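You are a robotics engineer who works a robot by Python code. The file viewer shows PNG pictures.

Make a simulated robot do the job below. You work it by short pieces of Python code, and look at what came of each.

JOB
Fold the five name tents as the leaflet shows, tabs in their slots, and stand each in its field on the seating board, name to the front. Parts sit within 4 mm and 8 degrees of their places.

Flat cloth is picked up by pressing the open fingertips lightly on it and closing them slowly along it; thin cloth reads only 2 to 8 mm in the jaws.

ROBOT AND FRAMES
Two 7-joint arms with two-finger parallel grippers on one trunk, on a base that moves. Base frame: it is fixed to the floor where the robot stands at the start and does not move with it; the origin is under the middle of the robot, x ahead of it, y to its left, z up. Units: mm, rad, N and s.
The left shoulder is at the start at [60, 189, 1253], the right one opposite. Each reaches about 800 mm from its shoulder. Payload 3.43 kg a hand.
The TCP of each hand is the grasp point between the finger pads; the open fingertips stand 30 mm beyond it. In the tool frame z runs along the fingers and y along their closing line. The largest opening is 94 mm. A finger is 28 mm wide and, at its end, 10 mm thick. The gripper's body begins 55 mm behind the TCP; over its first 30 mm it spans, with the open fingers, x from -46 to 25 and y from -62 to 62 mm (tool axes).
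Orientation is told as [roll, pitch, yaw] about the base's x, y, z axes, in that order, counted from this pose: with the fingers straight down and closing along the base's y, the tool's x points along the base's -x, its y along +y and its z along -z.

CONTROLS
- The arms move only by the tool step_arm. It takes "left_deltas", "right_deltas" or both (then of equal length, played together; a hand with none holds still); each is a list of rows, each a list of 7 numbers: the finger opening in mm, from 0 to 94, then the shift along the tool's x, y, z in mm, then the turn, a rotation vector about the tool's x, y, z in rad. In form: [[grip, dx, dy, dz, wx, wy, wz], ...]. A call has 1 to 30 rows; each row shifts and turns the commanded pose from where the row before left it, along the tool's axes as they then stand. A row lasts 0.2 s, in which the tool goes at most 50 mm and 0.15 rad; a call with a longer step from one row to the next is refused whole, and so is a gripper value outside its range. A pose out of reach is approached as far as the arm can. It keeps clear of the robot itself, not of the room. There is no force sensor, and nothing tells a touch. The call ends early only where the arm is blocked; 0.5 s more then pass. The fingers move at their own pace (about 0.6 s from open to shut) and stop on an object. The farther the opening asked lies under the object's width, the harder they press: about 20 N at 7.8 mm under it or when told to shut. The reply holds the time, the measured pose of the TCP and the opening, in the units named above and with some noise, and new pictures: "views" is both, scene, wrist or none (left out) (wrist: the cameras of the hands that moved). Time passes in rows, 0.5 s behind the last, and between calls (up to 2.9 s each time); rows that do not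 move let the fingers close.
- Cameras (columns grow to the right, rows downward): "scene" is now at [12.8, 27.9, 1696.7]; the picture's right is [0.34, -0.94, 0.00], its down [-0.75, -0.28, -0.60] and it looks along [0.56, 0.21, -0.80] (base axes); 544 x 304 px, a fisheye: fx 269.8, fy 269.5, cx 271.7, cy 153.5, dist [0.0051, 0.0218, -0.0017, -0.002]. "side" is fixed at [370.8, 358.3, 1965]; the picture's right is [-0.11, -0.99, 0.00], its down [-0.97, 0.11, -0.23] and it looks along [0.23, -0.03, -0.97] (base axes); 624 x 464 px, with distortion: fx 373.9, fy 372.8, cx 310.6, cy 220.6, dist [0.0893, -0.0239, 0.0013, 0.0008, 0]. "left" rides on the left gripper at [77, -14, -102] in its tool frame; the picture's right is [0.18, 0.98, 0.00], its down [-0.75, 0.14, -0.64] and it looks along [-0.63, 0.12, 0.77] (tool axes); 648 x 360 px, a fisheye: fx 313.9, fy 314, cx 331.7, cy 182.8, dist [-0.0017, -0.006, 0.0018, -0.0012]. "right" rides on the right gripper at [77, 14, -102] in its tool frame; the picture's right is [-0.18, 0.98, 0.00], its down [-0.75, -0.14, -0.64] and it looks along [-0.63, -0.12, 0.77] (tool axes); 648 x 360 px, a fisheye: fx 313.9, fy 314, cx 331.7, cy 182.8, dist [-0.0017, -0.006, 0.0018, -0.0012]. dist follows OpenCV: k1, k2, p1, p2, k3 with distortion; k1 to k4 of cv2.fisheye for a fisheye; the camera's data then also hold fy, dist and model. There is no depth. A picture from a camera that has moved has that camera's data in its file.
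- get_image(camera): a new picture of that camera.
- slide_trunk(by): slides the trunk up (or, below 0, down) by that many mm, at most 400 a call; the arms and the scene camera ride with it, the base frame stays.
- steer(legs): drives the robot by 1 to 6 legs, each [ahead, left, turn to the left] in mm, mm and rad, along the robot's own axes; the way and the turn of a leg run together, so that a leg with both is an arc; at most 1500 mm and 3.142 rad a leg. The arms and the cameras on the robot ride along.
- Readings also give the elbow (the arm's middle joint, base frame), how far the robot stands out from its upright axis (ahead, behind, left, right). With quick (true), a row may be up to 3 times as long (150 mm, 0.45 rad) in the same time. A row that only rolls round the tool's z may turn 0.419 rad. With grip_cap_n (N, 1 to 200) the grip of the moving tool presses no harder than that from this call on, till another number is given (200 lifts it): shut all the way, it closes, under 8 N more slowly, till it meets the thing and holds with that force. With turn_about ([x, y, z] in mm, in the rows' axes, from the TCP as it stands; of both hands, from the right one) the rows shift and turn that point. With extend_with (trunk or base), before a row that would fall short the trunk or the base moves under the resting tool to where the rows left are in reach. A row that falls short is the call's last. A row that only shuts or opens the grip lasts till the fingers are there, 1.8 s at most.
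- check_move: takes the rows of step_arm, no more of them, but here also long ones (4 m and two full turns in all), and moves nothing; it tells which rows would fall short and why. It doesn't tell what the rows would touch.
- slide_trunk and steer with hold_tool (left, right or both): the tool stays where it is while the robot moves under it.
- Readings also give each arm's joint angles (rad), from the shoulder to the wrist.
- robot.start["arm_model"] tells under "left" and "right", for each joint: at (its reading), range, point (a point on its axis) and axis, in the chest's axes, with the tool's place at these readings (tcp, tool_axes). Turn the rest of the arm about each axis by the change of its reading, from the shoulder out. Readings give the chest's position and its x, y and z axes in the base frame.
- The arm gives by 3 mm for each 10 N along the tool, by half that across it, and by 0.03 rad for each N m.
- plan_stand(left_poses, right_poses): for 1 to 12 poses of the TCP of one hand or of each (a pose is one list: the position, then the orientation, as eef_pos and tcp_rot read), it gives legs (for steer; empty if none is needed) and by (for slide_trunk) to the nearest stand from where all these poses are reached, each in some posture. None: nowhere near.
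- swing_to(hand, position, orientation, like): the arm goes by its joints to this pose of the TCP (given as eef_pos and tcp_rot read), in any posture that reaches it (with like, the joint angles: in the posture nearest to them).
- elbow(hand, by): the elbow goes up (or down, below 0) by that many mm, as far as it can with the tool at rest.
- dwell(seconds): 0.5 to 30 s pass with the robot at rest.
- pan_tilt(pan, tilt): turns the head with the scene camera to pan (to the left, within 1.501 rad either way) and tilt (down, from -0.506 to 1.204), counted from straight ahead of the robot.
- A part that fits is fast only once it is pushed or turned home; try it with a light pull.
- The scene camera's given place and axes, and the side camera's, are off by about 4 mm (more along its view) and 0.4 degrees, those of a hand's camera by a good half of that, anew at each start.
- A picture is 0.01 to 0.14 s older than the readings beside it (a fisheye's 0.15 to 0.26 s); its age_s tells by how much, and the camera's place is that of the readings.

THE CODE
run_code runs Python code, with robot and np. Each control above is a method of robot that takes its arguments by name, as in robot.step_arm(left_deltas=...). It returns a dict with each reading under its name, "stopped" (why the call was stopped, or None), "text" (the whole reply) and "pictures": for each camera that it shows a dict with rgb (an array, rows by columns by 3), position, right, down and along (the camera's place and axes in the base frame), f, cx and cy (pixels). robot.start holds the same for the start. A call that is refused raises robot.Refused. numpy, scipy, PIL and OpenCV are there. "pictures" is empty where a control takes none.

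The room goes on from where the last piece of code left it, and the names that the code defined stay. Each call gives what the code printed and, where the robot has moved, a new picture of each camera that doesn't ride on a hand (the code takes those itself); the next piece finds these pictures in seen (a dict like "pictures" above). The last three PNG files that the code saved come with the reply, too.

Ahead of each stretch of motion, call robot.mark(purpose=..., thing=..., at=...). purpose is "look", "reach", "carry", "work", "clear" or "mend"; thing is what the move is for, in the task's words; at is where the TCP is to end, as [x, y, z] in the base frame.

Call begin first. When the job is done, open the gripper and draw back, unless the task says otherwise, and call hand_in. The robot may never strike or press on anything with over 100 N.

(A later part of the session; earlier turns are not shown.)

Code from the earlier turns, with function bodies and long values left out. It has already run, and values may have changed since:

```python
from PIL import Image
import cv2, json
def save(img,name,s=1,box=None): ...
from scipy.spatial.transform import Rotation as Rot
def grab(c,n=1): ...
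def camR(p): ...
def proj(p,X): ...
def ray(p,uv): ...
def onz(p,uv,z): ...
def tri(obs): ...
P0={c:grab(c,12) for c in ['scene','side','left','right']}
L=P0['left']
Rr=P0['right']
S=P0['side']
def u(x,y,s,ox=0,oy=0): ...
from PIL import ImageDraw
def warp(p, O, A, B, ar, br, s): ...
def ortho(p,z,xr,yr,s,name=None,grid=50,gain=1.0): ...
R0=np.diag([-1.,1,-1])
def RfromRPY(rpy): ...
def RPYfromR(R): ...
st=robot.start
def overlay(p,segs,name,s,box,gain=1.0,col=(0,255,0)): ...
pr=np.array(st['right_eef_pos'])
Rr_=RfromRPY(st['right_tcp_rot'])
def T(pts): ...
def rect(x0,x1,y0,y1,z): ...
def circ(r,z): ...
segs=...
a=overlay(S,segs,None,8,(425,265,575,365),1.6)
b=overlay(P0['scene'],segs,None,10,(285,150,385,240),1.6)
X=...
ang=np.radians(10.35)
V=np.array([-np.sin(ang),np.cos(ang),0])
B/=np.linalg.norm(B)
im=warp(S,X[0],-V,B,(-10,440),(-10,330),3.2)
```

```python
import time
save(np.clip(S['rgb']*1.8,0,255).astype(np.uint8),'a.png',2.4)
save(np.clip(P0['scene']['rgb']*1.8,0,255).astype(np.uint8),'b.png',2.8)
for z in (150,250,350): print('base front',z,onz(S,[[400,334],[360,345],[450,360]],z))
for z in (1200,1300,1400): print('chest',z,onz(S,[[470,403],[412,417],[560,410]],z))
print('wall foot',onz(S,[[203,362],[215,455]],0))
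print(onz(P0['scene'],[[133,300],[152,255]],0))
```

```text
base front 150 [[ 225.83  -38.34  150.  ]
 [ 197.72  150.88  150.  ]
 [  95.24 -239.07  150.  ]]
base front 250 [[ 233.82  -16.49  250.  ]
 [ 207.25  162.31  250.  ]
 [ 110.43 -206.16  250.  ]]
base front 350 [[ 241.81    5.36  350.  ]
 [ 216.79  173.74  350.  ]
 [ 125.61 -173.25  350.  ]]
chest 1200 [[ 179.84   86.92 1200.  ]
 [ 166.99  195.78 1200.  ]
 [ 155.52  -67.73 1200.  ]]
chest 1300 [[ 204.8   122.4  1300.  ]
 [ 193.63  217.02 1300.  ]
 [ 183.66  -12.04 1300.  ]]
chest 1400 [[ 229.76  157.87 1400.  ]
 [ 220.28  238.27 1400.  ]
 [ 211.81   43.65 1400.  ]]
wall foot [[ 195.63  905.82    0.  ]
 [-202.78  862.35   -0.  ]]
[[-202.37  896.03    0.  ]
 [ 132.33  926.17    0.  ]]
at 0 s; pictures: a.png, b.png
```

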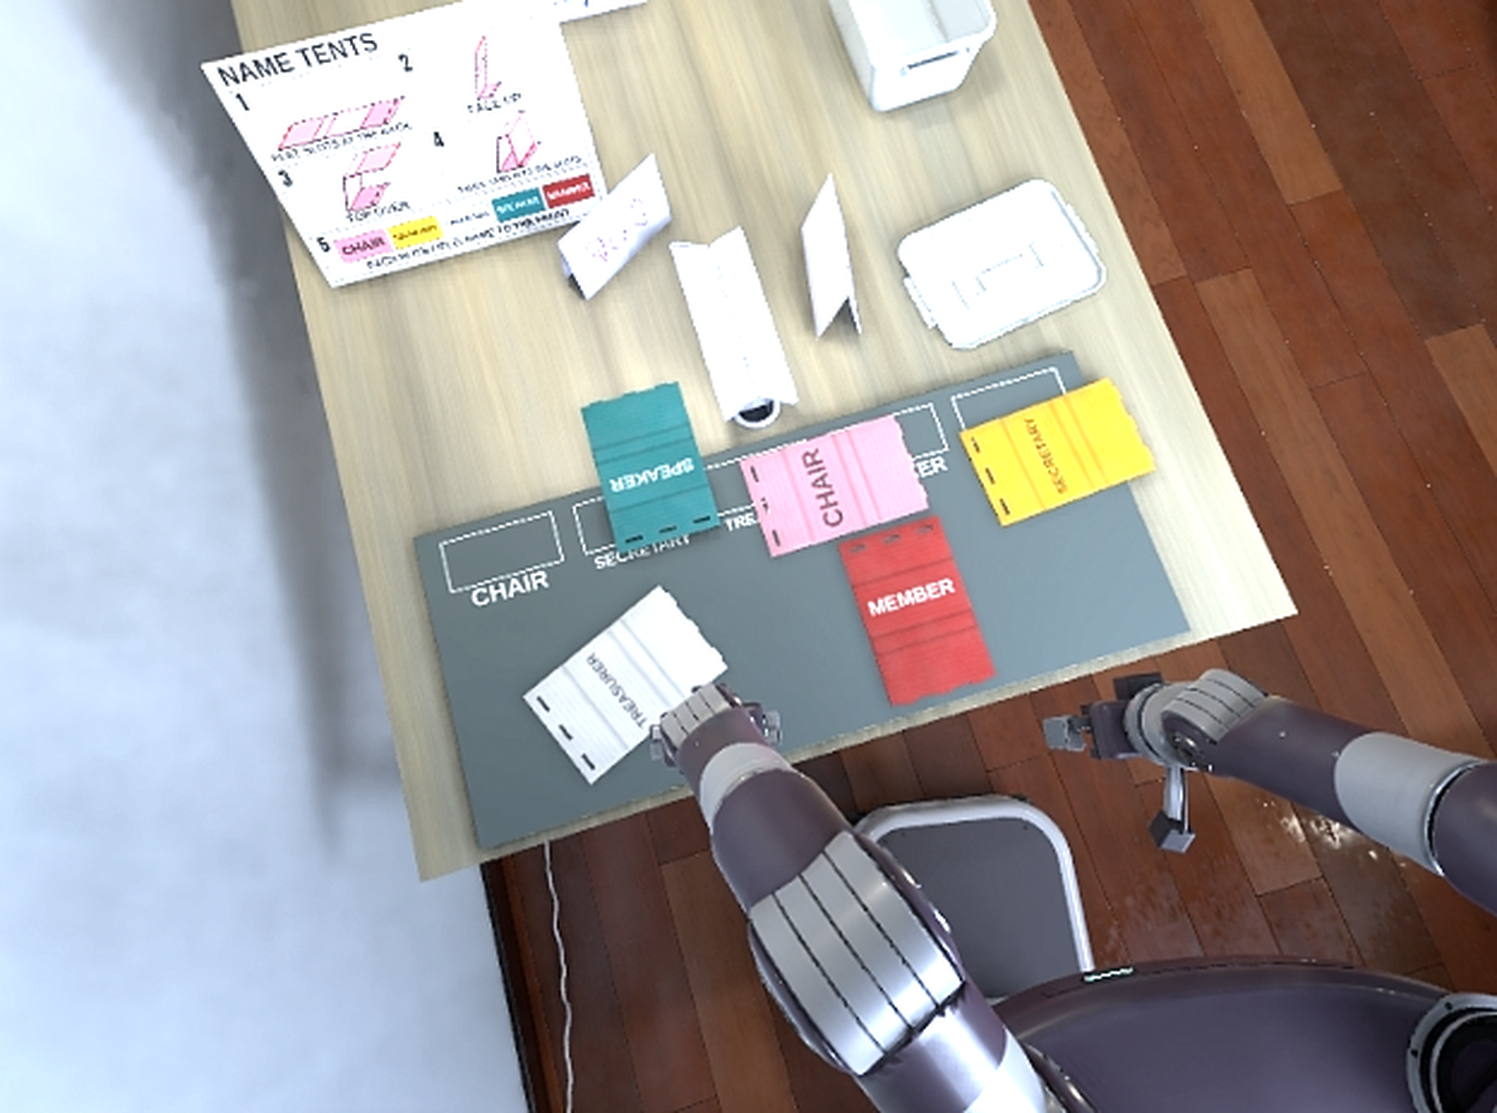

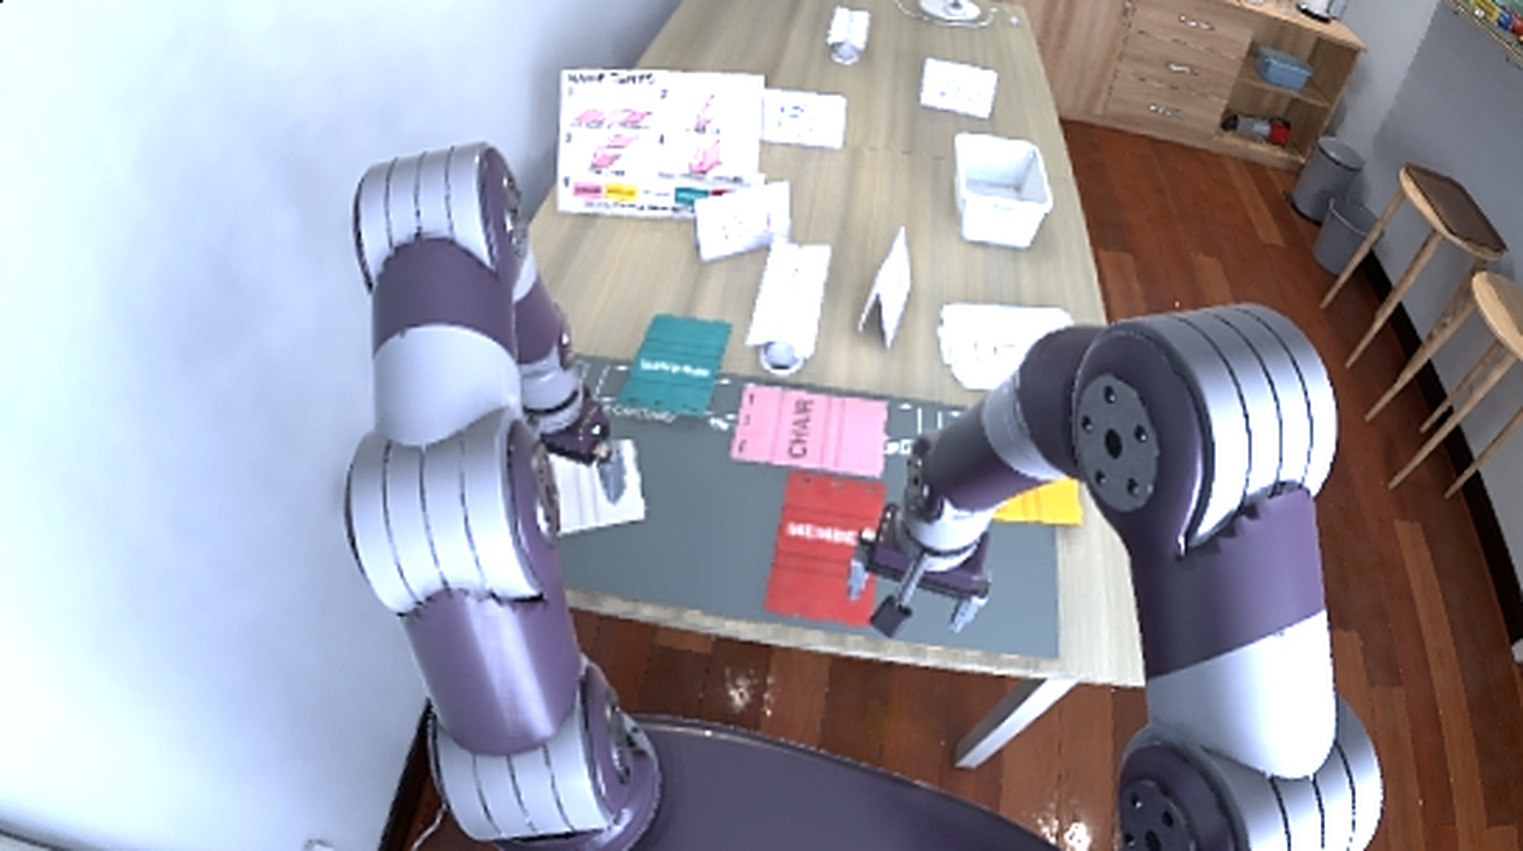

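```python
AM=robot.start['arm_model']
def fk(h,q,full=False):
    m=AM[h]; R=np.eye(3); t=np.zeros(3); pts=[]
    for i in range(7):
        a=np.array(m['axis'][i]); a=a/np.linalg.norm(a); p=np.array(m['point'][i])
        pts.append(R@p+t)
        Ri=Rot.from_rotvec(a*(q[i]-m['at'][i])).as_matrix()
        t=R@(p-Ri@p)+t; R=R@Ri
    X=R@np.array(m['tcp'])+t; A=R@np.array(m['tool_axes']).T
    return (X,A,np.array(pts)) if full else (X,A)
for h in ('left','right'):
    X,A,pts=fk(h,np.zeros(7),True); print(h,X,A,pts,sep='\n')
    for i in (0,4,6):
        q=np.zeros(7); q[i]=0.5; q[1]=0; print(i,fk(h,q)[1][:,0])
```

```text
left
[ 57.03 186.31 793.64]
[[ 1.  0. -0.]
 [-0.  1. -0.]
 [ 0.  0.  1.]]
[[ 58.3  187.4  -99.3 ]
 [ 58.2  187.27   0.7 ]
 [ 57.98 187.09 159.49]
 [ 92.41 186.95 318.24]
 [ 57.56 186.81 404.8 ]
 [ 57.31 186.57 588.64]
 [ 57.25 186.5  658.64]]
0 [0.88 0.48 0.  ]
4 [ 0.88 -0.48  0.  ]
6 [ 0.88 -0.48  0.  ]
right
[  56.92 -191.23  793.25]
[[ 1.  0. -0.]
 [-0.  1. -0.]
 [ 0.  0.  1.]]
[[  58.3  -190.2   -99.7 ]
 [  58.2  -190.33    0.3 ]
 [  57.89 -190.53  158.97]
 [  92.35 -190.78  317.81]
 [  57.57 -190.82  404.24]
 [  57.23 -191.03  588.25]
 [  57.16 -191.09  658.25]]
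0 [ 0.88 -0.48  0.  ]
4 [0.88 0.48 0.  ]
6 [0.88 0.48 0.  ]
at 0 s; pictures: none, as the robot has not moved
```

```python
def Rz(a): c,s=np.cos(a),np.sin(a); return np.array([[c,-s,0],[s,c,0],[0,0,1]])
def Ry(a): c,s=np.cos(a),np.sin(a); return np.array([[c,0,s],[0,1,0],[-s,0,c]])
def Rx(a): c,s=np.cos(a),np.sin(a); return np.array([[1,0,0],[0,c,-s],[0,s,c]])
LIM=np.array(AM['left']['range']); rad=np.radians; deg=np.degrees
def ik(h,X,R,q3=0.4,br=-1):
    # X,R in chest frame
    s=1 if h=='left' else -1
    W=X-205*R[:,2]-np.array([58.2,187.3 if s>0 else -190.3,0.5])
    yaw=np.arctan2(W[1],W[0]); r=np.hypot(W[0],W[1]); z=W[2]
    a2=np.arctan2(34.6,158.8); l2=np.hypot(34.6,158.8)
    ux=l2*np.sin(q3+a2); uz=158.8+l2*np.cos(q3+a2); lu=np.hypot(ux,uz); au=np.arctan2(ux,uz)
    l3=np.hypot(34.7,270.5); a3=np.arctan2(-34.7,270.5); d=np.hypot(r,z)
    if d>lu+l3-1 or d<abs(lu-l3): return None
    A=np.arccos((lu*lu+d*d-l3*l3)/(2*lu*d)); B=np.arccos((l3*l3+d*d-lu*lu)/(2*l3*d)); ph=np.arctan2(r,z)
    q2=ph-A-au; tot=ph+B-a3; q4=tot-q2-q3
    M=(Rz(yaw)@Ry(tot)).T@R
    b=np.arccos(np.clip(M[2,2],-1,1))*br
    a=np.arctan2(M[1,2]*br,M[0,2]*br); c=np.arctan2(M[2,1]*br,-M[2,0]*br)
    return np.array([s*yaw,q2,q3,q4,-s*a,b,-s*c])
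def chest(stance):
    ru,rv,hd,zc=stance; return np.array([ru,rv,zc]),Rz(rad(hd))
def ikT(h,X,R,stance,q3=0.4,br=-1):
    c,C=chest(stance); return ik(h,C.T@(X-c),C.T@R,q3,br)
print(ik('right',np.array([347.2,-5.9,-209.3]),R0,0.413,1), ik('left',np.array([380.8,384.6,-242.6]),R0,0.372,1))
Z=np.array([0,0,1.]); ZT=762.
def frame(z,x):
    z=np.array(z,float);z/=np.linalg.norm(z); x=np.array(x,float); x=x-z*(x@z); x/=np.linalg.norm(x); return np.c_[x,np.cross(z,x),z]
def pinch0(H,beta,t1,t2,t3,al,s=22,inn=0,xs=1,th=None):
    e=Rz(rad(beta))@[1,0,0]; h=Rz(rad(beta))@[0,1,0]
    A=lambda t:-np.cos(rad(t))*e+np.sin(rad(t))*Z
    X=np.array([H[0],H[1],ZT])-h*(72-inn)+75*A(t1)+22*A(t1+t2)+s*A(t1+t2+t3)
    a=A(t1+t2+t3 if th is None else th); al=rad(al)
    return X,frame(np.cos(al)*h+np.sin(al)*a,xs*(np.cos(al)*a-np.sin(al)*h))
def hold0(H,beta,tilt=45,xs=1):
    e=Rz(rad(beta))@[1,0,0]; h=Rz(rad(beta))@[0,1,0]
    z=-h*np.sin(rad(tilt))-Z*np.cos(rad(tilt)); tip=np.array([H[0],H[1],ZT])+h*60+e*25
    return tip-30*z,frame(z,xs*Z)
for stance,H in [((-400,0,0,1150),(100,50)),((-400,0,0,1000),(100,50)),((-250,0,0,1000),(100,50)),((-330,0,-20,1000),(100,0)),((-200,0,0,1250),(60,-80))]:
  for xs in (1,-1):
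    print(stance,H,'xs',xs)
    for t in ([(0,0,0,-30)] if xs<0 else [])+[(70,0,0,-20),(110,0,0,-20),(110,35,0,-10),(110,70,0,0),(105,70,20,35),(105,70,60,35),(110,70,90,35)]:
        X,R=pinch0(H,0,*t,xs=xs); q=ikT('right',X,R,stance); print('  ',t,None if q is None else deg(q).round())
  for xs in (1,-1):
    for br in (1,-1):
        q=ikT('left',*hold0(H,0,45,xs),stance,br=br); print('   hold',xs,br,None if q is None else deg(q).round())
print(deg(LIM).round().T)
```

```text
[-0.57  0.41  0.41  1.91  0.    0.41  0.57] [ 0.55  0.59  0.37  1.77 -0.    0.41 -0.55]
(-400, 0, 0, 1150) (100, 50) xs 1
   (70, 0, 0, -20) [  4.  63.  23.  86. -90. -71. 168.]
   (110, 0, 0, -20) [   3.   77.   23.   39. -110.  -82. -119.]
   (110, 35, 0, -10) None
   (110, 70, 0, 0) None
   (105, 70, 20, 35) [ -0.  78.  23.  68. -58. -75. -68.]
   (105, 70, 60, 35) [ -0.  71.  23.  67. -79. -56. -19.]
   (110, 70, 90, 35) [  -0.   76.   23.   46. -112.  -62.   41.]
(-400, 0, 0, 1150) (100, 50) xs -1
   (0, 0, 0, -30) [   2.   96.   23.   81.  -64.  -99. -108.]
   (70, 0, 0, -20) [  4.  63.  23.  86. -90. -71. -12.]
   (110, 0, 0, -20) [   3.   77.   23.   39. -110.  -82.   61.]
   (110, 35, 0, -10) None
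   (110, 70, 0, 0) None
   (105, 70, 20, 35) [ -0.  78.  23.  68. -58. -75. 112.]
   (105, 70, 60, 35) [ -0.  71.  23.  67. -79. -56. 161.]
   (110, 70, 90, 35) [  -0.   76.   23.   46. -112.  -62. -139.]
   hold 1 1 [11. 74. 23. 52. 55. 57. 37.]
   hold 1 -1 [  11.   74.   23.   52. -125.  -57. -143.]
   hold -1 1 [  11.   74.   23.   52.   55.   57. -143.]
   hold -1 -1 [  11.   74.   23.   52. -125.  -57.   37.]
(-400, 0, 0, 1000) (100, 50) xs 1
   (70, 0, 0, -20) [   4.   36.   23.  100.  -94.  -71. -179.]
   (110, 0, 0, -20) [   3.   53.   23.   59. -110.  -84. -113.]
   (110, 35, 0, -10) [   4.   67.   23.   40. -102.  -95.  -76.]
   (110, 70, 0, 0) [  4.  70.  23.  45. -93. -93. -48.]
   (105, 70, 20, 35) [ -0.  51.  23.  91. -59. -73. -64.]
   (105, 70, 60, 35) [ -0.  45.  23.  84. -85. -55.  -9.]
   (110, 70, 90, 35) [  -0.   51.   23.   65. -115.  -64.   47.]
(-400, 0, 0, 1000) (100, 50) xs -1
   (0, 0, 0, -30) [   2.   68.   23.  114.  -65. -102. -113.]
   (70, 0, 0, -20) [  4.  36.  23. 100. -94. -71.   1.]
   (110, 0, 0, -20) [   3.   53.   23.   59. -110.  -84.   67.]
   (110, 35, 0, -10) [   4.   67.   23.   40. -102.  -95.  104.]
   (110, 70, 0, 0) [  4.  70.  23.  45. -93. -93. 132.]
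   (105, 70, 20, 35) [ -0.  51.  23.  91. -59. -73. 116.]
   (105, 70, 60, 35) [ -0.  45.  23.  84. -85. -55. 171.]
   (110, 70, 90, 35) [  -0.   51.   23.   65. -115.  -64. -133.]
   hold 1 1 [11. 49. 23. 70. 52. 61. 43.]
   hold 1 -1 [  11.   49.   23.   70. -128.  -61. -137.]
   hold -1 1 [  11.   49.   23.   70.   52.   61. -137.]
   hold -1 -1 [  11.   49.   23.   70. -128.  -61.   43.]
(-250, 0, 0, 1000) (100, 50) xs 1
   (70, 0, 0, -20) [  6.  28.  23. 134. -87. -71. 153.]
   (110, 0, 0, -20) [   4.   35.   23.  105. -106.  -75. -141.]
   (110, 35, 0, -10) [   5.   47.   23.   94. -104.  -88. -109.]
   (110, 70, 0, 0) [  6.  54.  23.  95. -96. -91. -82.]
   (105, 70, 20, 35) [ -0.  47.  23. 125. -55. -90. -90.]
   (105, 70, 60, 35) [ -0.  35.  23. 122. -68. -62. -41.]
   (110, 70, 90, 35) [ -0.  35.  23. 109. -99. -56.  16.]
(-250, 0, 0, 1000) (100, 50) xs -1
   (0, 0, 0, -30) [   7.   88.   23.  132.  -79. -110. -151.]
   (70, 0, 0, -20) [  6.  28.  23. 134. -87. -71. -27.]
   (110, 0, 0, -20) [   4.   35.   23.  105. -106.  -75.   39.]
   (110, 35, 0, -10) [   5.   47.   23.   94. -104.  -88.   71.]
   (110, 70, 0, 0) [  6.  54.  23.  95. -96. -91.  98.]
   (105, 70, 20, 35) [ -0.  47.  23. 125. -55. -90.  90.]
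   (105, 70, 60, 35) [ -0.  35.  23. 122. -68. -62. 139.]
   (110, 70, 90, 35) [  -0.   35.   23.  109.  -99.  -56. -164.]
   hold 1 1 [ 16.  35.  23. 111.  65.  49.  14.]
   hold 1 -1 [  16.   35.   23.  111. -115.  -49. -166.]
   hold -1 1 [  16.   35.   23.  111.   65.   49. -166.]
   hold -1 -1 [  16.   35.   23.  111. -115.  -49.   14.]
(-330, 0, -20, 1000) (100, 0) xs 1
   (70, 0, 0, -20) [ -10.   37.   23.   99. -100.  -74. -179.]
   (110, 0, 0, -20) [ -13.   53.   23.   58. -113.  -87. -114.]
   (110, 35, 0, -10) [ -12.   68.   23.   38. -105.  -99.  -76.]
   (110, 70, 0, 0) [-11.  71.  23.  43. -96. -96. -47.]
   (105, 70, 20, 35) [-14.  51.  23.  91. -65. -74. -63.]
   (105, 70, 60, 35) [-14.  45.  23.  84. -90. -58.  -9.]
   (110, 70, 90, 35) [ -15.   51.   23.   65. -118.  -67.   45.]
(-330, 0, -20, 1000) (100, 0) xs -1
   (0, 0, 0, -30) [  -7.   68.   23.  114.  -75.  -97. -114.]
   (70, 0, 0, -20) [ -10.   37.   23.   99. -100.  -74.    1.]
   (110, 0, 0, -20) [ -13.   53.   23.   58. -113.  -87.   66.]
   (110, 35, 0, -10) [ -12.   68.   23.   38. -105.  -99.  104.]
   (110, 70, 0, 0) [-11.  71.  23.  43. -96. -96. 133.]
   (105, 70, 20, 35) [-14.  51.  23.  91. -65. -74. 117.]
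   (105, 70, 60, 35) [-14.  45.  23.  84. -90. -58. 171.]
   (110, 70, 90, 35) [ -15.   51.   23.   65. -118.  -67. -135.]
   hold 1 1 [ 32.  36.  23. 108.  66.  49.  18.]
   hold 1 -1 [  32.   36.   23.  108. -114.  -49. -162.]
   hold -1 1 [  32.   36.   23.  108.   66.   49. -162.]
   hold -1 -1 [  32.   36.   23.  108. -114.  -49.   18.]
(-200, 0, 0, 1250) (60, -80) xs 1
   (70, 0, 0, -20) [  48.   83.   23.  102. -120.  -55.  134.]
   (110, 0, 0, -20) [  30.   79.   23.   84. -125.  -67. -164.]
   (110, 35, 0, -10) [  29.   92.   23.   62. -128.  -86. -122.]
   (110, 70, 0, 0) [  32.  102.   23.   52. -122.  -92.  -87.]
   (105, 70, 20, 35) [  41.   97.   23.   84.  -93.  -80. -102.]
   (105, 70, 60, 35) [ 35.  86.  23.  93. -90. -59. -66.]
   (110, 70, 90, 35) [  27.   82.   23.   87. -109.  -50.  -14.]
(-200, 0, 0, 1250) (60, -80) xs -1
   (0, 0, 0, -30) [  98.  119.   23.   60. -157.  -70.  -98.]
   (70, 0, 0, -20) [  48.   83.   23.  102. -120.  -55.  -46.]
   (110, 0, 0, -20) [  30.   79.   23.   84. -125.  -67.   16.]
   (110, 35, 0, -10) [  29.   92.   23.   62. -128.  -86.   58.]
   (110, 70, 0, 0) [  32.  102.   23.   52. -122.  -92.   93.]
   (105, 70, 20, 35) [ 41.  97.  23.  84. -93. -80.  78.]
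   (105, 70, 60, 35) [ 35.  86.  23.  93. -90. -59. 114.]
   (110, 70, 90, 35) [  27.   82.   23.   87. -109.  -50.  166.]
   hold 1 1 [-10.  83.  23.  96. 119.  53. -28.]
   hold 1 -1 [-10.  83.  23.  96. -61. -53. 152.]
   hold -1 1 [-10.  83.  23.  96. 119.  53. 152.]
   hold -1 -1 [-10.  83.  23.  96. -61. -53. -28.]
[[-129.  -18.  -26.    2. -164. -115. -172.]
 [ 129.  155.   95.  147.  164.   55.  172.]]
at 0 s; pictures: none, as the robot has not moved
```

```python
def marg(q):
    if q is None: return -99
    m=deg(np.minimum(q-LIM[:,0],LIM[:,1]-q)); return m[[0,1,3,4,5,6]].min()
def wristr(h,X,R,stance):
    c,C=chest(stance); W=C.T@(X-205*R[:,2]-c); return np.hypot(W[0]-58,W[1]-(187 if h=='left' else -190)),W
import itertools
res=[]
for ru,hd,zc,Hv,beta,Hu in itertools.product((-200,-250,-300),(-15,0,15,30),(1050,1150,1250),(-250,-150,-50,50,150),(-20,0,20),(60,90)):
    stance=(ru,0,hd,zc); H=(Hu+72*np.sin(rad(abs(beta)))*(beta>0),Hv)
    ms=[];rs=[];qe=None
    for t in [(0,0,0,-25),(50,0,0,-25),(105,0,0,-25),(105,70,0,-25),(105,70,10,20),(105,70,50,20),(110,70,90,20)]:
        X,R=pinch0(H,beta,*t,xs=-1); q=ikT('right',X,R,stance,q3=0.3); ms.append(marg(q)); rs.append(wristr('right',X,R,stance)[0]); qe=q
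    ql=ikT('left',*hold0(H,beta,42,1),stance,br=1)
    res.append((min(ms),min(rs),marg(ql),stance,H,beta,ms[-1]))
res=[r for r in res if r[1]>100 and r[2]>-5]
res.sort(key=lambda r:-r[0])
for r in res[:25]: print(np.round(r[:3]),r[3],np.round(r[4]),r[5],round(r[6]))
```

```text
[  8. 154.  15.] (-200, 0, 0, 1050) [115. 150.] 20 8
[  8. 154.  11.] (-250, 0, 15, 1050) [115. 150.] 20 8
[  7. 148.  13.] (-300, 0, -15, 1050) [60. 50.] 0 7
[  7. 178.  11.] (-300, 0, -15, 1050) [90. 50.] 0 14
[  7. 160.   9.] (-300, 0, -15, 1050) [  90. -150.] -20 7
[  7. 174.  14.] (-250, 0, 0, 1050) [ 85. 150.] 20 12
[  6. 176.  18.] (-200, 0, -15, 1050) [ 85. 150.] 20 13
[  6. 167.   5.] (-300, 0, 30, 1050) [115. 150.] 20 8
[  6. 118.   6.] (-200, 0, 0, 1150) [ 60. -50.] 0 6
[  6. 168.  12.] (-250, 0, -15, 1050) [ 90. -50.] 0 6
[  6. 132.  11.] (-200, 0, 30, 1150) [85. 50.] 20 6
[  6. 173.  12.] (-300, 0, 0, 1050) [ 90. -50.] 0 6
[  6. 159.   0.] (-250, 0, 0, 1250) [ 90. 150.] -20 6
[  5. 174.  10.] (-300, 0, 15, 1050) [ 85. 150.] 20 12
[  5. 181.  13.] (-250, 0, 15, 1050) [115.  50.] 20 5
[  5. 167.  13.] (-200, 0, -15, 1250) [ 90. 150.] -20 5
[  4. 168.  10.] (-200, 0, 0, 1050) [115.  50.] 20 4
[  4. 141.  12.] (-200, 0, 15, 1150) [ 90. -50.] 0 6
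[  3. 184.   4.] (-200, 0, -15, 1050) [85. 50.] 20 9
[  3. 223.   6.] (-200, 0, -15, 1050) [  90. -150.] 0 3
[  3. 186.  11.] (-250, 0, 0, 1050) [85. 50.] 20 8
[  3. 184.  13.] (-300, 0, -15, 1050) [ 60. -50.] 0 10
[  3. 223.  15.] (-200, 0, -15, 1050) [  90. -250.] -20 3
[  3. 128.  14.] (-250, 0, -15, 1050) [90. 50.] 0 3
[  3. 128.   9.] (-300, 0, 0, 1050) [90. 50.] 0 3
at 0 s; pictures: none, as the robot has not moved
```

```python
def toolview(p,pos,R,O,A,B,ar,br,s,gain=1.5,grid=10):
    im=warp(p,np.array(pos)+R@np.array(O,float),R@np.array(A,float),R@np.array(B,float),ar,br,s)
    im=Image.fromarray(np.clip(im*gain,0,255).astype(np.uint8)); d=ImageDraw.Draw(im)
    for a in range(int(np.ceil(ar[0]/grid))*grid,int(ar[1]),grid):
        d.text(((a-ar[0])*s,2),str(a),fill=(255,255,0))
        for b in range(int(np.ceil(br[0]/grid))*grid,int(br[1]),grid):
            x,y=(a-ar[0])*s,(b-br[0])*s; d.line([x-2,y,x+2,y],fill=(255,255,0)); d.line([x,y-2,x,y+2],fill=(255,255,0))
    for b in range(int(np.ceil(br[0]/grid))*grid,int(br[1]),grid): d.text((2,(b-br[0])*s),str(b),fill=(255,255,0))
    return im
def hcat(ims,name):
    W=sum(i.width for i in ims);H=max(i.height for i in ims); o=Image.new('RGB',(W,H)); x=0
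    for i in ims: o.paste(i,(x,0)); x+=i.width
    o.save(name); return o
pl=st['left_eef_pos'];Rl_=RfromRPY(st['left_tcp_rot'])
ims=[toolview(L,pl,Rl_,[0,y,0],[1,0,0],[0,0,1],(-30,30),(-65,45),6) for y in (47,-47)]+[toolview(Rr,pr,Rr_,[0,y,0],[1,0,0],[0,0,1],(-30,30),(-65,45),6) for y in (47,-47)]
hcat(ims,'a.png')
toolview(L,pl,Rl_,[14,0,0],[0,1,0],[0,0,1],(-80,80),(-65,45),8).save('b.png')
```

```text
at 0 s; pictures: a.png, b.png
```

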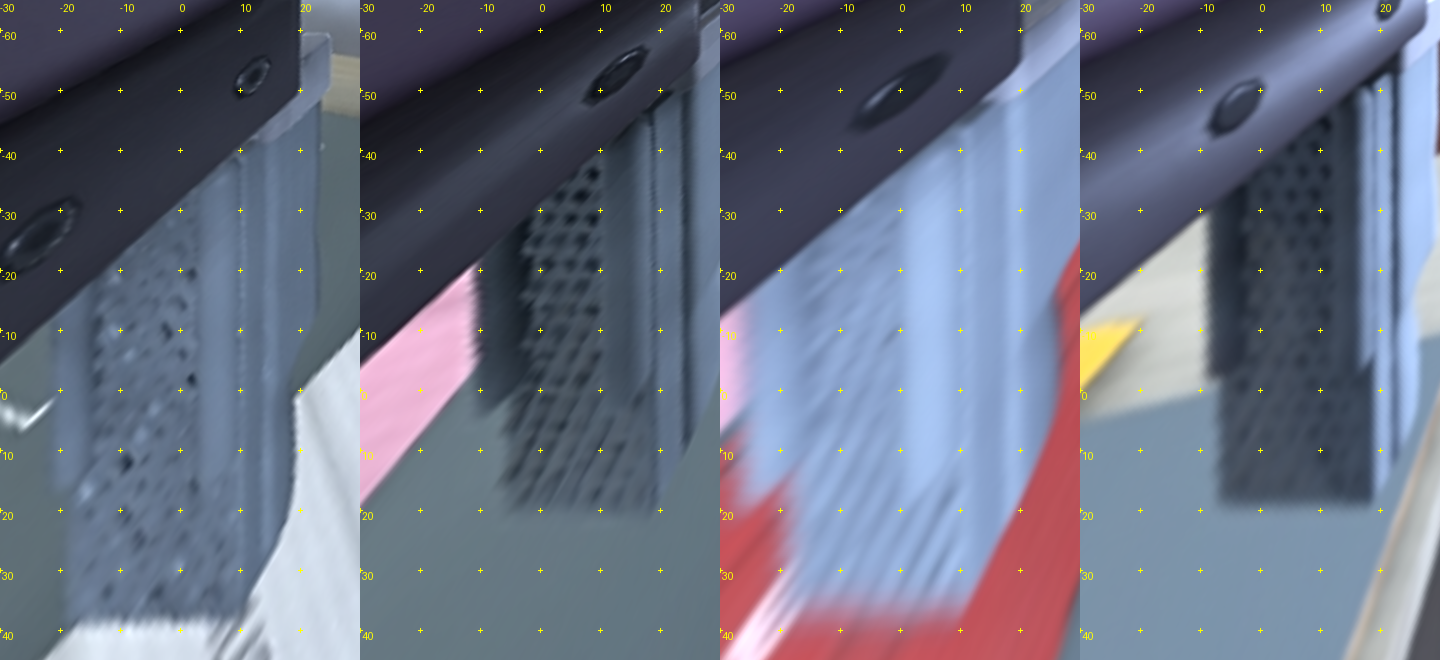

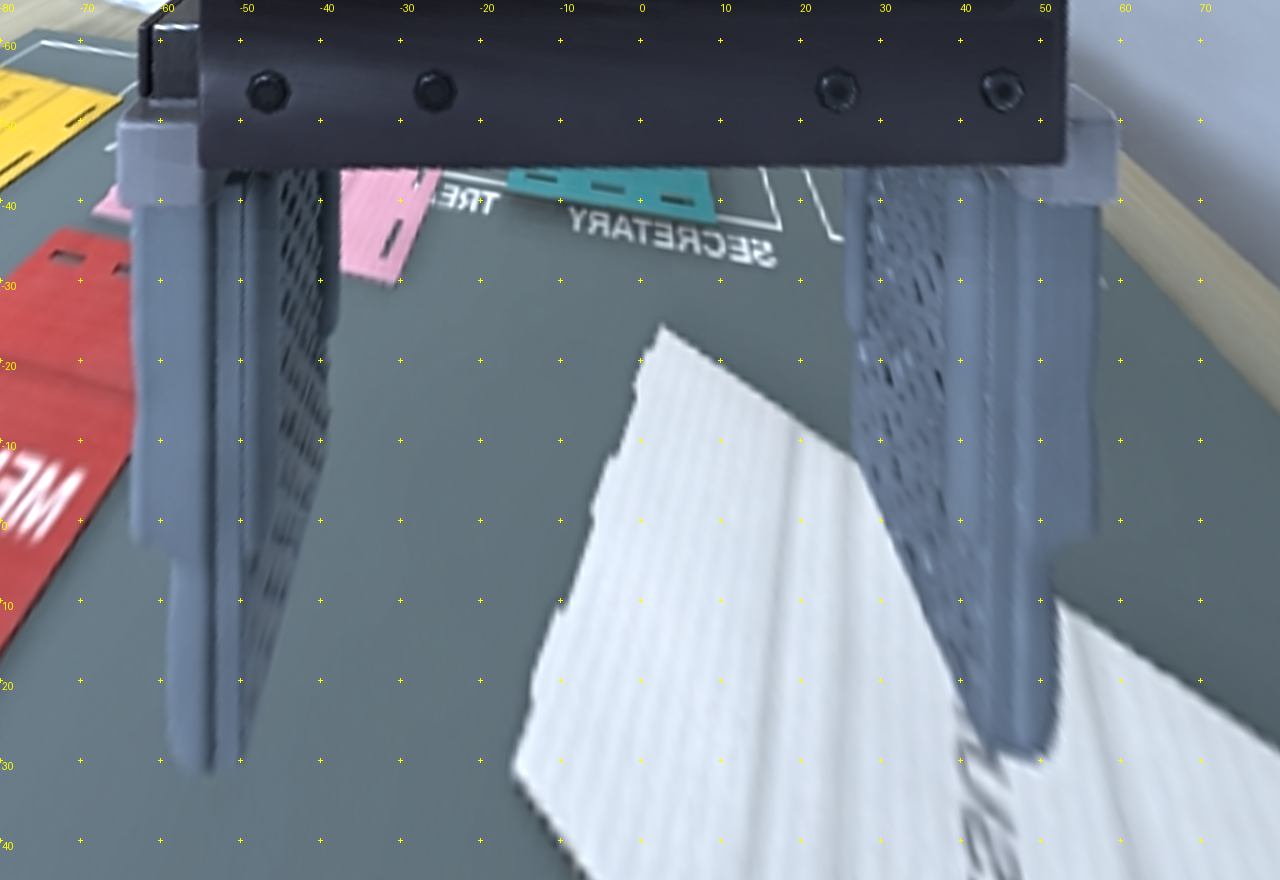

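```python
def boxpts(x,y,z,st=6):
    g=[np.linspace(a,b,max(2,int(abs(b-a)/st)+1)) for a,b in (x,y,z)]
    P=np.array(np.meshgrid(*g)).reshape(3,-1).T
    m=np.zeros(len(P),bool)
    for i,(a,b) in enumerate((x,y,z)): m|=np.isclose(P[:,i],a)|np.isclose(P[:,i],b)
    return P[m]
def sph(c,r,n=150):
    i=np.arange(n)+.5; z=1-2*i/n; t=np.pi*(1+5**.5)*i; return np.array(c)+r*np.c_[np.sqrt(1-z*z)*np.cos(t),np.sqrt(1-z*z)*np.sin(t),z]
_a=np.linspace(0,2*np.pi,24,endpoint=False)
def handpts(h,g):
    cy=17 if h=='right' else -17
    fin=[]
    for s in (1,-1):
        fin+=[boxpts((-14,14),(s*g/2,s*(g/2+10)),(2,30),4),boxpts((-14,14),(s*g/2,s*(g/2+14)),(-55,2),5),boxpts((-18,18),(s*g/2,s*(g/2+15)),(-70,-45),8)]
    body=[boxpts((-25,25),(-50,50),(-105,-55),10),boxpts((-46,-25),(-23,23),(-105,-55),10)]
    body+=[np.c_[40*np.cos(_a),40*np.sin(_a),0*_a+z] for z in np.arange(-110,-206,-15)]+[sph((0,0,-205),46)]
    cam=[sph((86,cy,-112),21,80),sph((60,cy*.6,-122),10,20)]
    return np.vstack(fin),np.vstack(body),np.vstack(cam)
HB=np.vstack(handpts('right',4)[1:])
def tabclr(P,zt=ZT):
    du=np.maximum(-P[:,0],0); dz=np.maximum(P[:,2]-zt,0); d=np.hypot(du,dz)
    return np.where(d>0,d,-np.minimum(P[:,0],zt-P[:,2])).min()
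def scoop0(H,beta,t1,yaw,al,thh,g,s=50,inn=22):
    # near finger's upper inner tip corner under the back panel
    e=Rz(rad(beta))@[1,0,0]; h=Rz(rad(beta))@[0,1,0]
    A=lambda t:-np.cos(rad(t))*e+np.sin(rad(t))*Z
    C=np.array([H[0],H[1],ZT])-h*(72-inn)+(97+s)*A(t1)
    a=A(thh); al=rad(al); R=Rz(rad(-yaw))@frame(np.cos(al)*h+np.sin(al)*a,np.cos(al)*a-np.sin(al)*h)
    return C-R@np.array([14,-g/2,30]),R
X,R=scoop0((100,0),0,0,0,0,90,50); print(R,X)
res=[]
for ru,hd,zc,Hv,beta,Hr,(a1,a2) in itertools.product((-250,-320,-400),(-40,-25,-10),(1000,1080),(-200,-100,0,100),(0,15,30),(35,60,85),((0,35),(10,35),(28,28))):
    stance=(ru,0,hd,zc); b=-beta; H=(Hr+72*np.sin(rad(beta)),Hv)
    poses=[scoop0(H,b,0,40,a1*.5,90,50),scoop0(H,b,45,35,a1*.5,90,50)]+[pinch0(H,b,*t) for t in [(100,0,0,a1),(105,35,0,a1),(105,70,10,a1),(105,70,10,a2),(105,70,50,a2),(110,70,90,a2)]]
    qs=[ikT('right',X,R,stance,q3=0.45) for X,R in poses]; m=min(marg(q) for q in qs)
    if m<5: continue
    cl=[tabclr(HB@R.T+X) for X,R in poses]
    res.append((m,min(cl),min(wristr('right',X,R,stance)[0] for X,R in poses),stance,H,beta,Hr,a1))
for a1 in (0,10,28):
  for ru in (-250,-320,-400):
    rr=sorted([r for r in res if r[-1]==a1 and r[3][0]==ru and r[1]>8],key=lambda r:-r[0])
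    for r in rr[:4]: print(a1,np.round(r[:3]),r[3],np.round(r[4]),r[5:7])
```

```text
[[-0.  1.  0.]
 [ 0.  0.  1.]
 [ 1.  0.  0.]] [-22. -80. 748.]
0 [ 18.  20. 126.] (-250, 0, -40, 1080) [60.  0.] (0, 60)
0 [ 16.  20. 110.] (-250, 0, -40, 1080) [  79. -100.] (15, 60)
0 [ 16.  20. 148.] (-250, 0, -40, 1080) [85.  0.] (0, 85)
0 [ 16.  20. 108.] (-250, 0, -40, 1080) [  96. -200.] (30, 60)
0 [ 16.  20. 158.] (-320, 0, -10, 1000) [  35. -100.] (0, 35)
0 [ 15.  20. 169.] (-320, 0, -10, 1080) [  54. -200.] (15, 35)
0 [ 15.  20. 168.] (-320, 0, -10, 1080) [  60. -100.] (0, 60)
0 [ 15.  20. 113.] (-320, 0, -10, 1080) [85.  0.] (0, 85)
0 [ 13.  20. 141.] (-400, 0, -10, 1080) [35.  0.] (0, 35)
0 [ 12.  20. 164.] (-400, 0, -10, 1080) [60.  0.] (0, 60)
0 [ 12.  20. 141.] (-400, 0, -10, 1000) [35.  0.] (0, 35)
0 [ 11.  20. 118.] (-400, 0, -10, 1080) [  54. -100.] (15, 35)
10 [ 13.  21. 105.] (-250, 0, -40, 1080) [35.  0.] (0, 35)
10 [ 13.  21. 111.] (-250, 0, -40, 1080) [  79. -100.] (15, 60)
10 [13. 21. 98.] (-250, 0, -25, 1000) [85.  0.] (0, 85)
10 [ 13.  21. 105.] (-250, 0, -40, 1000) [35.  0.] (0, 35)
10 [13. 21. 97.] (-320, 0, -25, 1000) [  54. -100.] (15, 35)
10 [13. 21. 96.] (-320, 0, -10, 1000) [ 104. -100.] (15, 85)
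10 [12. 21. 97.] (-320, 0, -25, 1080) [  54. -100.] (15, 35)
10 [12. 21. 91.] (-320, 0, -10, 1000) [60.  0.] (0, 60)
10 [  9.  21. 191.] (-400, 0, -25, 1080) [35.  0.] (0, 35)
10 [  9.  21. 189.] (-400, 0, -10, 1080) [85.  0.] (0, 85)
10 [  9.  21. 141.] (-400, 0, -10, 1080) [35.  0.] (0, 35)
10 [  8.  21. 165.] (-400, 0, -10, 1080) [60.  0.] (0, 60)
at 0 s; pictures: none, as the robot has not moved
```

```python
for zt in (792,845):
  for zc in (1000,1080,1160):
    out=[]
    for r in range(400,580,20):
        row=[ik('left',np.array([58+r,187,zt-zc]),R0,q3,1) for q3 in (0.4,0.0)]
        out.append((r,[None if q is None else int(deg(q[5])) for q in row]))
    print(zt,zc,out)
# blank model in its own frame (e,h,z): origin hinge1 centre on board surface
def chainpts(t1,t2,t3,L=(75,22,73.5)):
    A=lambda t:np.array([-np.cos(rad(t)),np.sin(rad(t))])
    p=[np.array([0,1.5])]
    for l,t in zip(L,np.cumsum([t1,t2,t3])): p.append(p[-1]+l*A(t))
    return np.array(p)
def segd(P,a,b):
    d=b-a; t=np.clip((P-a)@d/(d@d),0,1); return np.linalg.norm(P-a-t[:,None]*d,axis=1)
SW=[(t,0,0) for t in range(0,112,6)]+[(108,t,0) for t in range(0,71,6)]+[(104,70,t) for t in range(0,91,6)]+[(110,70,90)]
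SWc=[chainpts(*t) for t in SW]
def sweepclr(P):
    m=P[:,1]<72+40; P=P[m]
    d=np.min([np.min([segd(P[:,[0,2]],c[i],c[i+1]) for i in range(3)],axis=0) for c in SWc],axis=0)-1.5
    return np.hypot(np.maximum(d,0),np.maximum(P[:,1]-72,0)).min()
def holdpose(dl,t,roll,g,xs,ec,inn):
    # blank frame. tool leans toward azimuth -dl (0 forward, 90 to the right)
    d=Rz(rad(-dl))@[1,0,0]; z=d*np.sin(rad(t))-Z*np.cos(rad(t))
    R=frame(z,xs*Z)
    sB=1 if R[:,1]@(Rz(rad(-dl))@[0,1,0])>0 else -1
    R1=R@Rz(rad(roll)); 
    if (R1[:,1]*sB)[2]<0: R1=R@Rz(-rad(roll))
    F=handpts('left',g); Pf=F[0]@R1.T; i=np.argmin(Pf[:,2]+1e-3*Pf[:,1]); X=np.array([ec,72-inn,3.])-Pf[i]
    return X,R1,[f@R1.T+X for f in F]
res=[]
for dl,t,roll,g,xs in itertools.product((30,45,60,75,90),(35,42,50),(4,20,45,90),(0,94),(1,-1)):
    best=None
    for ec in (20,25,30,35,40):
        X,R,F=holdpose(dl,t,roll,g,xs,ec,8); c=sweepclr(np.vstack(F))
        if best is None or c>best[0]: best=(c,ec,min(F[1][:,2].min(),F[2][:,2].min()),X,R)
    c,ec,tc,X,R=best
    if c>2 and tc>12:
        q=ikT('left',X+[75,-50,759],R,(-360,0,-10,1050),br=1)
        res.append((round(c,1),dl,t,roll,g,xs,ec,round(tc),None if q is None else deg(q).round()))
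res.sort(key=lambda r:-r[0])
for r in res[:45]: print(r)
```

```text
792 1000 [(400, [32, 29]), (420, [35, 32]), (440, [38, 35]), (460, [42, 39]), (480, [45, 42]), (500, [49, 46]), (520, [54, 51]), (540, [59, 55]), (560, [66, 61])]
792 1080 [(400, [22, 19]), (420, [25, 23]), (440, [29, 26]), (460, [33, 30]), (480, [37, 34]), (500, [42, 39]), (520, [47, 43]), (540, [53, 49]), (560, [61, 55])]
792 1160 [(400, [15, 12]), (420, [19, 16]), (440, [23, 21]), (460, [28, 25]), (480, [33, 29]), (500, [38, 34]), (520, [44, 40]), (540, [51, 46]), (560, [None, 55])]
845 1000 [(400, [40, 37]), (420, [43, 40]), (440, [46, 43]), (460, [49, 46]), (480, [52, 49]), (500, [56, 53]), (520, [60, 57]), (540, [66, 62]), (560, [72, 67])]
845 1080 [(400, [28, 25]), (420, [31, 29]), (440, [35, 32]), (460, [39, 36]), (480, [42, 39]), (500, [47, 43]), (520, [51, 48]), (540, [57, 53]), (560, [64, 59])]
845 1160 [(400, [19, 16]), (420, [23, 20]), (440, [27, 24]), (460, [31, 28]), (480, [35, 32]), (500, [40, 37]), (520, [45, 42]), (540, [52, 47]), (560, [61, 54])]
(np.float64(3.7), 90, 50, 4, 94, 1, 30, 35, array([11., 52., 23., 81., 70., 55., 27.]))
(np.float64(3.7), 90, 50, 4, 94, -1, 30, 21, array([  11.,   52.,   23.,   81.,   70.,   55., -153.]))
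(np.float64(2.8), 90, 42, 4, 94, 1, 30, 46, array([ 8., 48., 23., 82., 65., 47., 33.]))
at 0 s; pictures: none, as the robot has not moved
```

```python
def holdT(H,t=45,roll=2,ec=34,inn=8):
    z=np.array([0,-np.sin(rad(t)),-np.cos(rad(t))]); R=frame(z,Z)
    R=Rx(0)@Ry(-rad(roll))@R      # far finger a little higher
    tip=np.array([H[0]+ec,H[1]+72-inn,ZT]); return tip-R@np.array([-14,52,30]),R
def foldposes(H):
    return [scoop0(H,0,0,35,0,100,50,38),scoop0(H,0,40,35,0,100,50,38),scoop0(H,0,70,15,0,100,35,38)]+[pinch0(H,0,*t,s=24,inn=-5) for t in [(105,0,0,0),(105,35,4,0),(105,70,10,0),(105,70,10,35),(100,70,50,35),(110,70,90,35)]]
res=[]
for ru,hd,zc,Hv in itertools.product((-270,-300,-330,-360,-394),(-35,-25,-17,-10),(1020,1060,1100,1140),(-150,-100,-50,0,50)):
    stance=(ru,0,hd,zc); H=(72,Hv); poses=foldposes(H)
    m=min(marg(ikT('right',X,R,stance,q3=q3)) for X,R in poses for q3 in (0.3,0.6))
    ml=marg(ikT('left',*holdT(H),stance,br=1))
    res.append((min(m,ml+5),m,ml,min(wristr('right',X,R,stance)[0] for X,R in poses),stance,H))
res=[r for r in res if r[3]>150]; res.sort(key=lambda r:-r[0])
for r in res[:16]: print(np.round(r[:4]),r[4:])
r=res[0]
for X,R in foldposes(r[5]): print(deg(ikT('right',X,R,r[4])).round(),round(tabclr(np.vstack(handpts('right',4))@R.T+X)))
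print(deg(ikT('left',*holdT(r[5]),r[4],br=1)).round())
ang=rad(10.35); Rt=Rz(ang); Ot=Rt@[394,0,0]
def toT(X): return (np.array(X,float)-Ot)@Rt
def toB(X): return np.array(X,float)@Rt.T+Ot
print('leg',toT(onz(P0['scene'],u(962,762,2.8),0)),toT(tri([(P0['scene'],u(962,762,2.8)),(Rr,u(533,797-720,2))])[0]))
```

```text
[  5.   5.   8. 184.] ((-330, 0, -17, 1020), (72, -50))
[  5.   5.   9. 184.] ((-300, 0, -25, 1020), (72, -50))
[  4.   4.   7. 187.] ((-330, 0, -25, 1060), (72, 0))
[  4.   4.   5. 190.] ((-360, 0, -10, 1020), (72, -50))
[  4.   4.  10. 191.] ((-270, 0, -35, 1020), (72, -50))
[  4.   4.   5. 189.] ((-360, 0, -17, 1060), (72, 0))
[  4.   4.   6. 190.] ((-360, 0, -10, 1060), (72, -50))
[  3.   3.  11. 191.] ((-270, 0, -35, 1060), (72, -50))
[  3.   3.  11. 198.] ((-300, 0, -17, 1020), (72, -100))
[  3.   3.  10. 198.] ((-270, 0, -25, 1020), (72, -100))
[  3.   3.   9. 194.] ((-300, 0, -35, 1060), (72, 0))
[  3.   3.   7. 183.] ((-300, 0, -35, 1060), (72, 50))
[  3.   3.   2. 167.] ((-360, 0, -10, 1020), (72, 0))
[  3.   3.   2. 181.] ((-360, 0, -17, 1060), (72, 50))
[  3.   3.  10. 202.] ((-330, 0, -10, 1060), (72, -100))
[  3.   3.   5. 178.] ((-330, 0, -25, 1060), (72, 50))
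[ 18.  78.  23. 112. -90. -90. 156.] 33
[ 13.  59.  23. 124. -86. -92. 164.] 43
[   6.   49.   23.  104.  -98.  -91. -166.] 61
[   0.   57.   23.   72. -105.  -98. -138.] 66
[  -1.   62.   23.   62. -104.  -99.  -95.] 46
[  -1.   69.   23.   54. -103.  -99.  -52.] 20
[ -2.  56.  23.  94. -71. -85. -79.] 23
[ -2.  47.  23.  96. -83. -66. -40.] 25
[  -5.   50.   23.   74. -120.  -67.   35.] 18
[ 18.  39.  23. 100.  74.  47.  21.]
leg [[  33.67 -364.39    0.  ]] [  53.19 -382.54  -82.72]
at 0 s; pictures: none, as the robot has not moved
```

```python
def ikR(X,R,stance,q3=0.4):
    q=ikT('right',X,R,stance,q3)
    if q is not None and q[6]>rad(110): q[6]-=2*np.pi
    return q
def foldposes(H,th0=115,yaw=30):
    return [scoop0(H,0,0,yaw,0,th0,60,38),scoop0(H,0,35,yaw,0,th0,60,38),scoop0(H,0,70,yaw,0,th0,60,38)]+[pinch0(H,0,*t,s=24,inn=-5) for t in [(105,0,0,0),(105,35,4,0),(105,70,10,0),(105,70,10,35),(100,70,50,35),(110,70,90,35)]]
for th0 in (100,115,130):
    res=[]
    for ru,hd,zc,Hv in itertools.product((-330,-360,-394,-420,-450),(-35,-25,-17,-10),(940,980,1020,1060,1100),(-150,-100,-50,0,50)):
        stance=(ru,0,hd,zc); H=(72,Hv); poses=foldposes(H,th0)
        m=min(marg(ikR(X,R,stance,q3=q3)) for X,R in poses for q3 in (0.3,0.6))
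        ml=marg(ikT('left',*holdT(H),stance,br=1))
        res.append((min(m,ml+5),m,ml,min(wristr('right',X,R,stance)[0] for X,R in poses),stance,H))
    res.sort(key=lambda r:-r[0])
    for r in res[:7]: print(th0,np.round(r[:4]),r[4:])
    r=res[0]
    for X,R in foldposes(r[5],th0): print(deg(ikR(X,R,r[4])).round(),round(tabclr(np.vstack(handpts('right',50))@R.T+X)))
    print(deg(ikT('left',*holdT(r[5]),r[4],br=1)).round())
```

```text
100 [ -6.  -6.   8. 298.] ((-360, 0, -17, 940), (72, -150))
100 [ -6.  -6.  10. 298.] ((-330, 0, -25, 940), (72, -150))
100 [ -8.  -8.   5. 287.] ((-360, 0, -25, 940), (72, -100))
100 [ -8.  -8.   7. 283.] ((-360, 0, -10, 940), (72, -150))
100 [ -9.  -9.  10. 279.] ((-330, 0, -17, 940), (72, -150))
100 [-10. -10.   9. 283.] ((-360, 0, -10, 980), (72, -150))
100 [-10. -10.  10. 283.] ((-360, 0, -10, 1020), (72, -150))
[  30.   58.   23.  106. -107.  -88. -177.] 8
[  27.   43.   23.  111. -104.  -91. -167.] 31
[  20.   37.   23.  103.  -96.  -92. -153.] 59
[  10.   55.   23.   53. -108. -110. -120.] 66
[   9.   62.   23.   41. -106. -110.  -75.] 46
[   8.   69.   23.   32. -105. -111.  -32.] 20
[ 10.  47.  23.  84. -84. -84. -60.] 23
[   9.   40.   23.   83. -101.  -71.  -19.] 17
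[   5.   49.   23.   55. -130.  -84.   48.] 18
[ 4. 31. 23. 92. 70. 47. 46.]
115 [  4.   4.   7. 278.] ((-360, 0, -10, 940), (72, -150))
115 [  4.   4.  10. 273.] ((-330, 0, -17, 940), (72, -150))
115 [  4.   4.   9. 278.] ((-360, 0, -10, 980), (72, -150))
115 [  4.   4.  10. 278.] ((-360, 0, -10, 1020), (72, -150))
115 [  3.   3.   8. 293.] ((-360, 0, -17, 940), (72, -150))
115 [  3.   3.  10. 293.] ((-330, 0, -25, 940), (72, -150))
115 [  3.   3.  11. 273.] ((-330, 0, -17, 980), (72, -150))
[  41.   59.   23.  109. -111.  -86. -166.] 12
[  38.   44.   23.  115. -108.  -89. -157.] 24
[  30.   36.   23.  108.  -99.  -92. -143.] 50
[  18.   51.   23.   62. -111. -109. -125.] 66
[  17.   57.   23.   52. -109. -109.  -82.] 46
[  16.   63.   23.   45. -108. -109.  -40.] 20
[ 19.  45.  23.  90. -86. -85. -64.] 23
[  18.   38.   23.   89. -101.  -71.  -23.] 17
[  13.   45.   23.   64. -131.  -82.   44.] 18
[-4. 34. 23. 85. 67. 48. 51.]
130 [ 10.  10.   9. 234.] ((-360, 0, -10, 1060), (72, -100))
130 [  9.  11.   4. 247.] ((-360, 0, -25, 980), (72, -50))
130 [  9.   9.  10. 229.] ((-330, 0, -17, 1060), (72, -100))
130 [  9.  10.   4. 234.] ((-360, 0, -10, 940), (72, -100))
130 [  9.   9.   7. 251.] ((-360, 0, -17, 980), (72, -100))
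130 [  9.   9.   8. 234.] ((-360, 0, -10, 1020), (72, -100))
130 [  9.   9.   9. 250.] ((-330, 0, -25, 980), (72, -100))
[  34.   84.   23.   94. -103.  -85. -161.] 20
[  30.   69.   23.  107. -100.  -87. -158.] 18
[  22.   59.   23.  104.  -92.  -90. -146.] 46
[  13.   66.   23.   59. -110. -102. -135.] 66
[  12.   73.   23.   46. -108. -103.  -90.] 46
[  11.   81.   23.   35. -106. -104.  -46.] 20
[ 13.  64.  23.  83. -78. -85. -76.] 23
[ 12.  55.  23.  86. -90. -67. -39.] 17
[   8.   59.   23.   64. -124.  -71.   34.] 18
[ 3. 51. 23. 83. 76. 46. 31.]
at 0 s; pictures: none, as the robot has not moved
```

```python
from scipy.optimize import differential_evolution
from scipy.interpolate import PchipInterpolator
def Adir(t): return np.array([-np.cos(rad(t)),0,np.sin(rad(t))])
HH=np.array([0,1.,0])
def handR(th,al,yaw=0):
    a=Adir(th); al=rad(al); return Rz(rad(-yaw))@frame(np.cos(al)*HH+np.sin(al)*a,np.cos(al)*a-np.sin(al)*HH)
def scoopB(t1,yaw,thh,g,s,inn,al=0):
    C=np.array([0,-72+inn,1.5])+(97+s)*Adir(t1)-1.5*np.array([np.sin(rad(t1)),0,np.cos(rad(t1))])
    R=handR(thh,al,yaw); return C-R@np.array([14,-g/2,30]),R
def pinchB(t1,t2,t3,al,s=24,inn=-5):
    return np.array([0,-72+inn,1.5])+75*Adir(t1)+22*Adir(t1+t2)+s*Adir(t1+t2+t3),handR(t1+t2+t3,al)
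def farfinger(g): return np.array([[x,y,z] for x in (-14,0,14) for y in (g/2,g/2+10) for z in (30,20,10,0,-15)])
def farclr(X,R,g,t):
    P=farfinger(g)@R.T+X; c=chainpts(*t); n=np.array([np.sin(rad(t[0])),np.cos(rad(t[0]))])
    d=np.min([segd(P[:,[0,2]],c[i],c[i+1]) for i in range(3)],axis=0)-1.5
    out=-72-P[:,1]; side=(P[:,[0,2]]-c[0])@n>0
    return np.where(side,np.hypot(np.maximum(d,0),np.maximum(out,0)),out).min()
HC=np.vstack(handpts('right',60)[1:])[::4]
def scoopkeys(x):
    yaw,th0,g0,s0,inn0,t_un,thu,al0=x
    ts=np.array([0,t_un,(t_un+102)/2,102]); K=np.array([[yaw,th0,g0,s0,inn0,al0],[yaw,thu,g0,s0,inn0,al0],[yaw*.45,(thu+102)/2,g0*.65,(s0+38)/2,(inn0+25)/2,al0/2],[0,102,8,38,25,0]])
    return PchipInterpolator(ts,K)
def evalplan(x,beta=15,verbose=False):
    ru,hd,zc,Hv=x[:4]; stance=(ru,0,hd,zc); Rb=Rz(rad(-beta)); Ob=np.array([32+54*np.cos(rad(beta)),Hv,759])
    f=scoopkeys(x[4:]); mj=[];mc=[]
    for t in (0,25,50,60,70,80,90,102):
        k=f(t); X,R=scoopB(t,*k); Xt,Rt_=Rb@X+Ob,Rb@R
        q=ikR(Xt,Rt_,stance); mj.append(marg(q))
        c=[tabclr(np.vstack([HC,farfinger(k[2])])@Rt_.T+Xt)]
        if t<=90: c.append(farclr(X,R,k[2],(t,0,0)))
        mc.append(min(c))
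        if verbose: print(t,k.round(),deg(q).round(),np.round(c))
    for t in [(105,35,4,0),(105,70,10,0),(105,70,10,35),(110,70,90,35)]:
        X,R=pinchB(*t); q=ikR(Rb@X+Ob,Rb@R,stance); mj.append(marg(q))
        if verbose: print(t,deg(q).round())
    X,R=holdT((0,0)); X=X-[0,0,759]; q=ikT('left',Rb@X+Ob,Rb@R,stance,br=1); mj.append(marg(q)+4)
    if verbose: print('L',deg(q).round())
    return min(min(mj),min(mc),x[8]-2)
bnds=[(-460,-300),(-45,-5),(960,1100),(-220,50),(15,50),(90,135),(40,94),(38,58),(12,25),(40,75),(90,125),(-15,10)]
t0=time.time()
r=differential_evolution(lambda x:-evalplan(x),bnds,maxiter=45,popsize=7,seed=1,tol=1e-3,polish=False)
print(time.time()-t0,r.fun,r.x); evalplan(r.x,verbose=True)
```

```text
18.464208602905273 -12.691542104080359 [-306.01  -22.15 1086.38 -195.99   36.56  132.82   83.09   56.46   14.98   72.19  122.68  -14.72]
0 [ 37. 133.  83.  56.  15. -15.] [  41.   83.   23.   96. -106.  -72. -158.] [36. 16.]
25 [ 37. 132.  83.  56.  15. -15.] [  39.   71.   23.  108. -104.  -73. -159.] [22. 17.]
50 [ 37. 128.  83.  56.  15. -15.] [  33.   59.   23.  112.  -99.  -76. -155.] [37. 20.]
60 [ 37. 126.  83.  56.  15. -15.] [  30.   55.   23.  111.  -97.  -77. -153.] [54. 21.]
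70 [ 37. 123.  83.  56.  15. -15.] [  27.   52.   23.  109.  -95.  -77. -150.] [68. 26.]
80 [ 28. 118.  72.  53.  17. -12.] [  23.   53.   23.   99.  -99.  -80. -147.] [83. 31.]
90 [ 13. 110.  47.  45.  21.  -6.] [  19.   59.   23.   82. -106.  -89. -144.] [78. 27.]
102 [  0. 102.   8.  38.  25.   0.] [  15.   69.   23.   62. -110. -100. -144.] [67.]
(105, 35, 4, 0) [  14.   75.   23.   49. -108. -101.  -95.]
(105, 70, 10, 0) [  14.   83.   23.   37. -107. -102.  -50.]
(105, 70, 10, 35) [ 15.  68.  23.  83. -77. -86. -80.]
(110, 70, 90, 35) [  10.   61.   23.   67. -122.  -67.   30.]
L [ 1. 55. 23. 79. 76. 46. 29.]
at 0 s; pictures: none, as the robot has not moved
```

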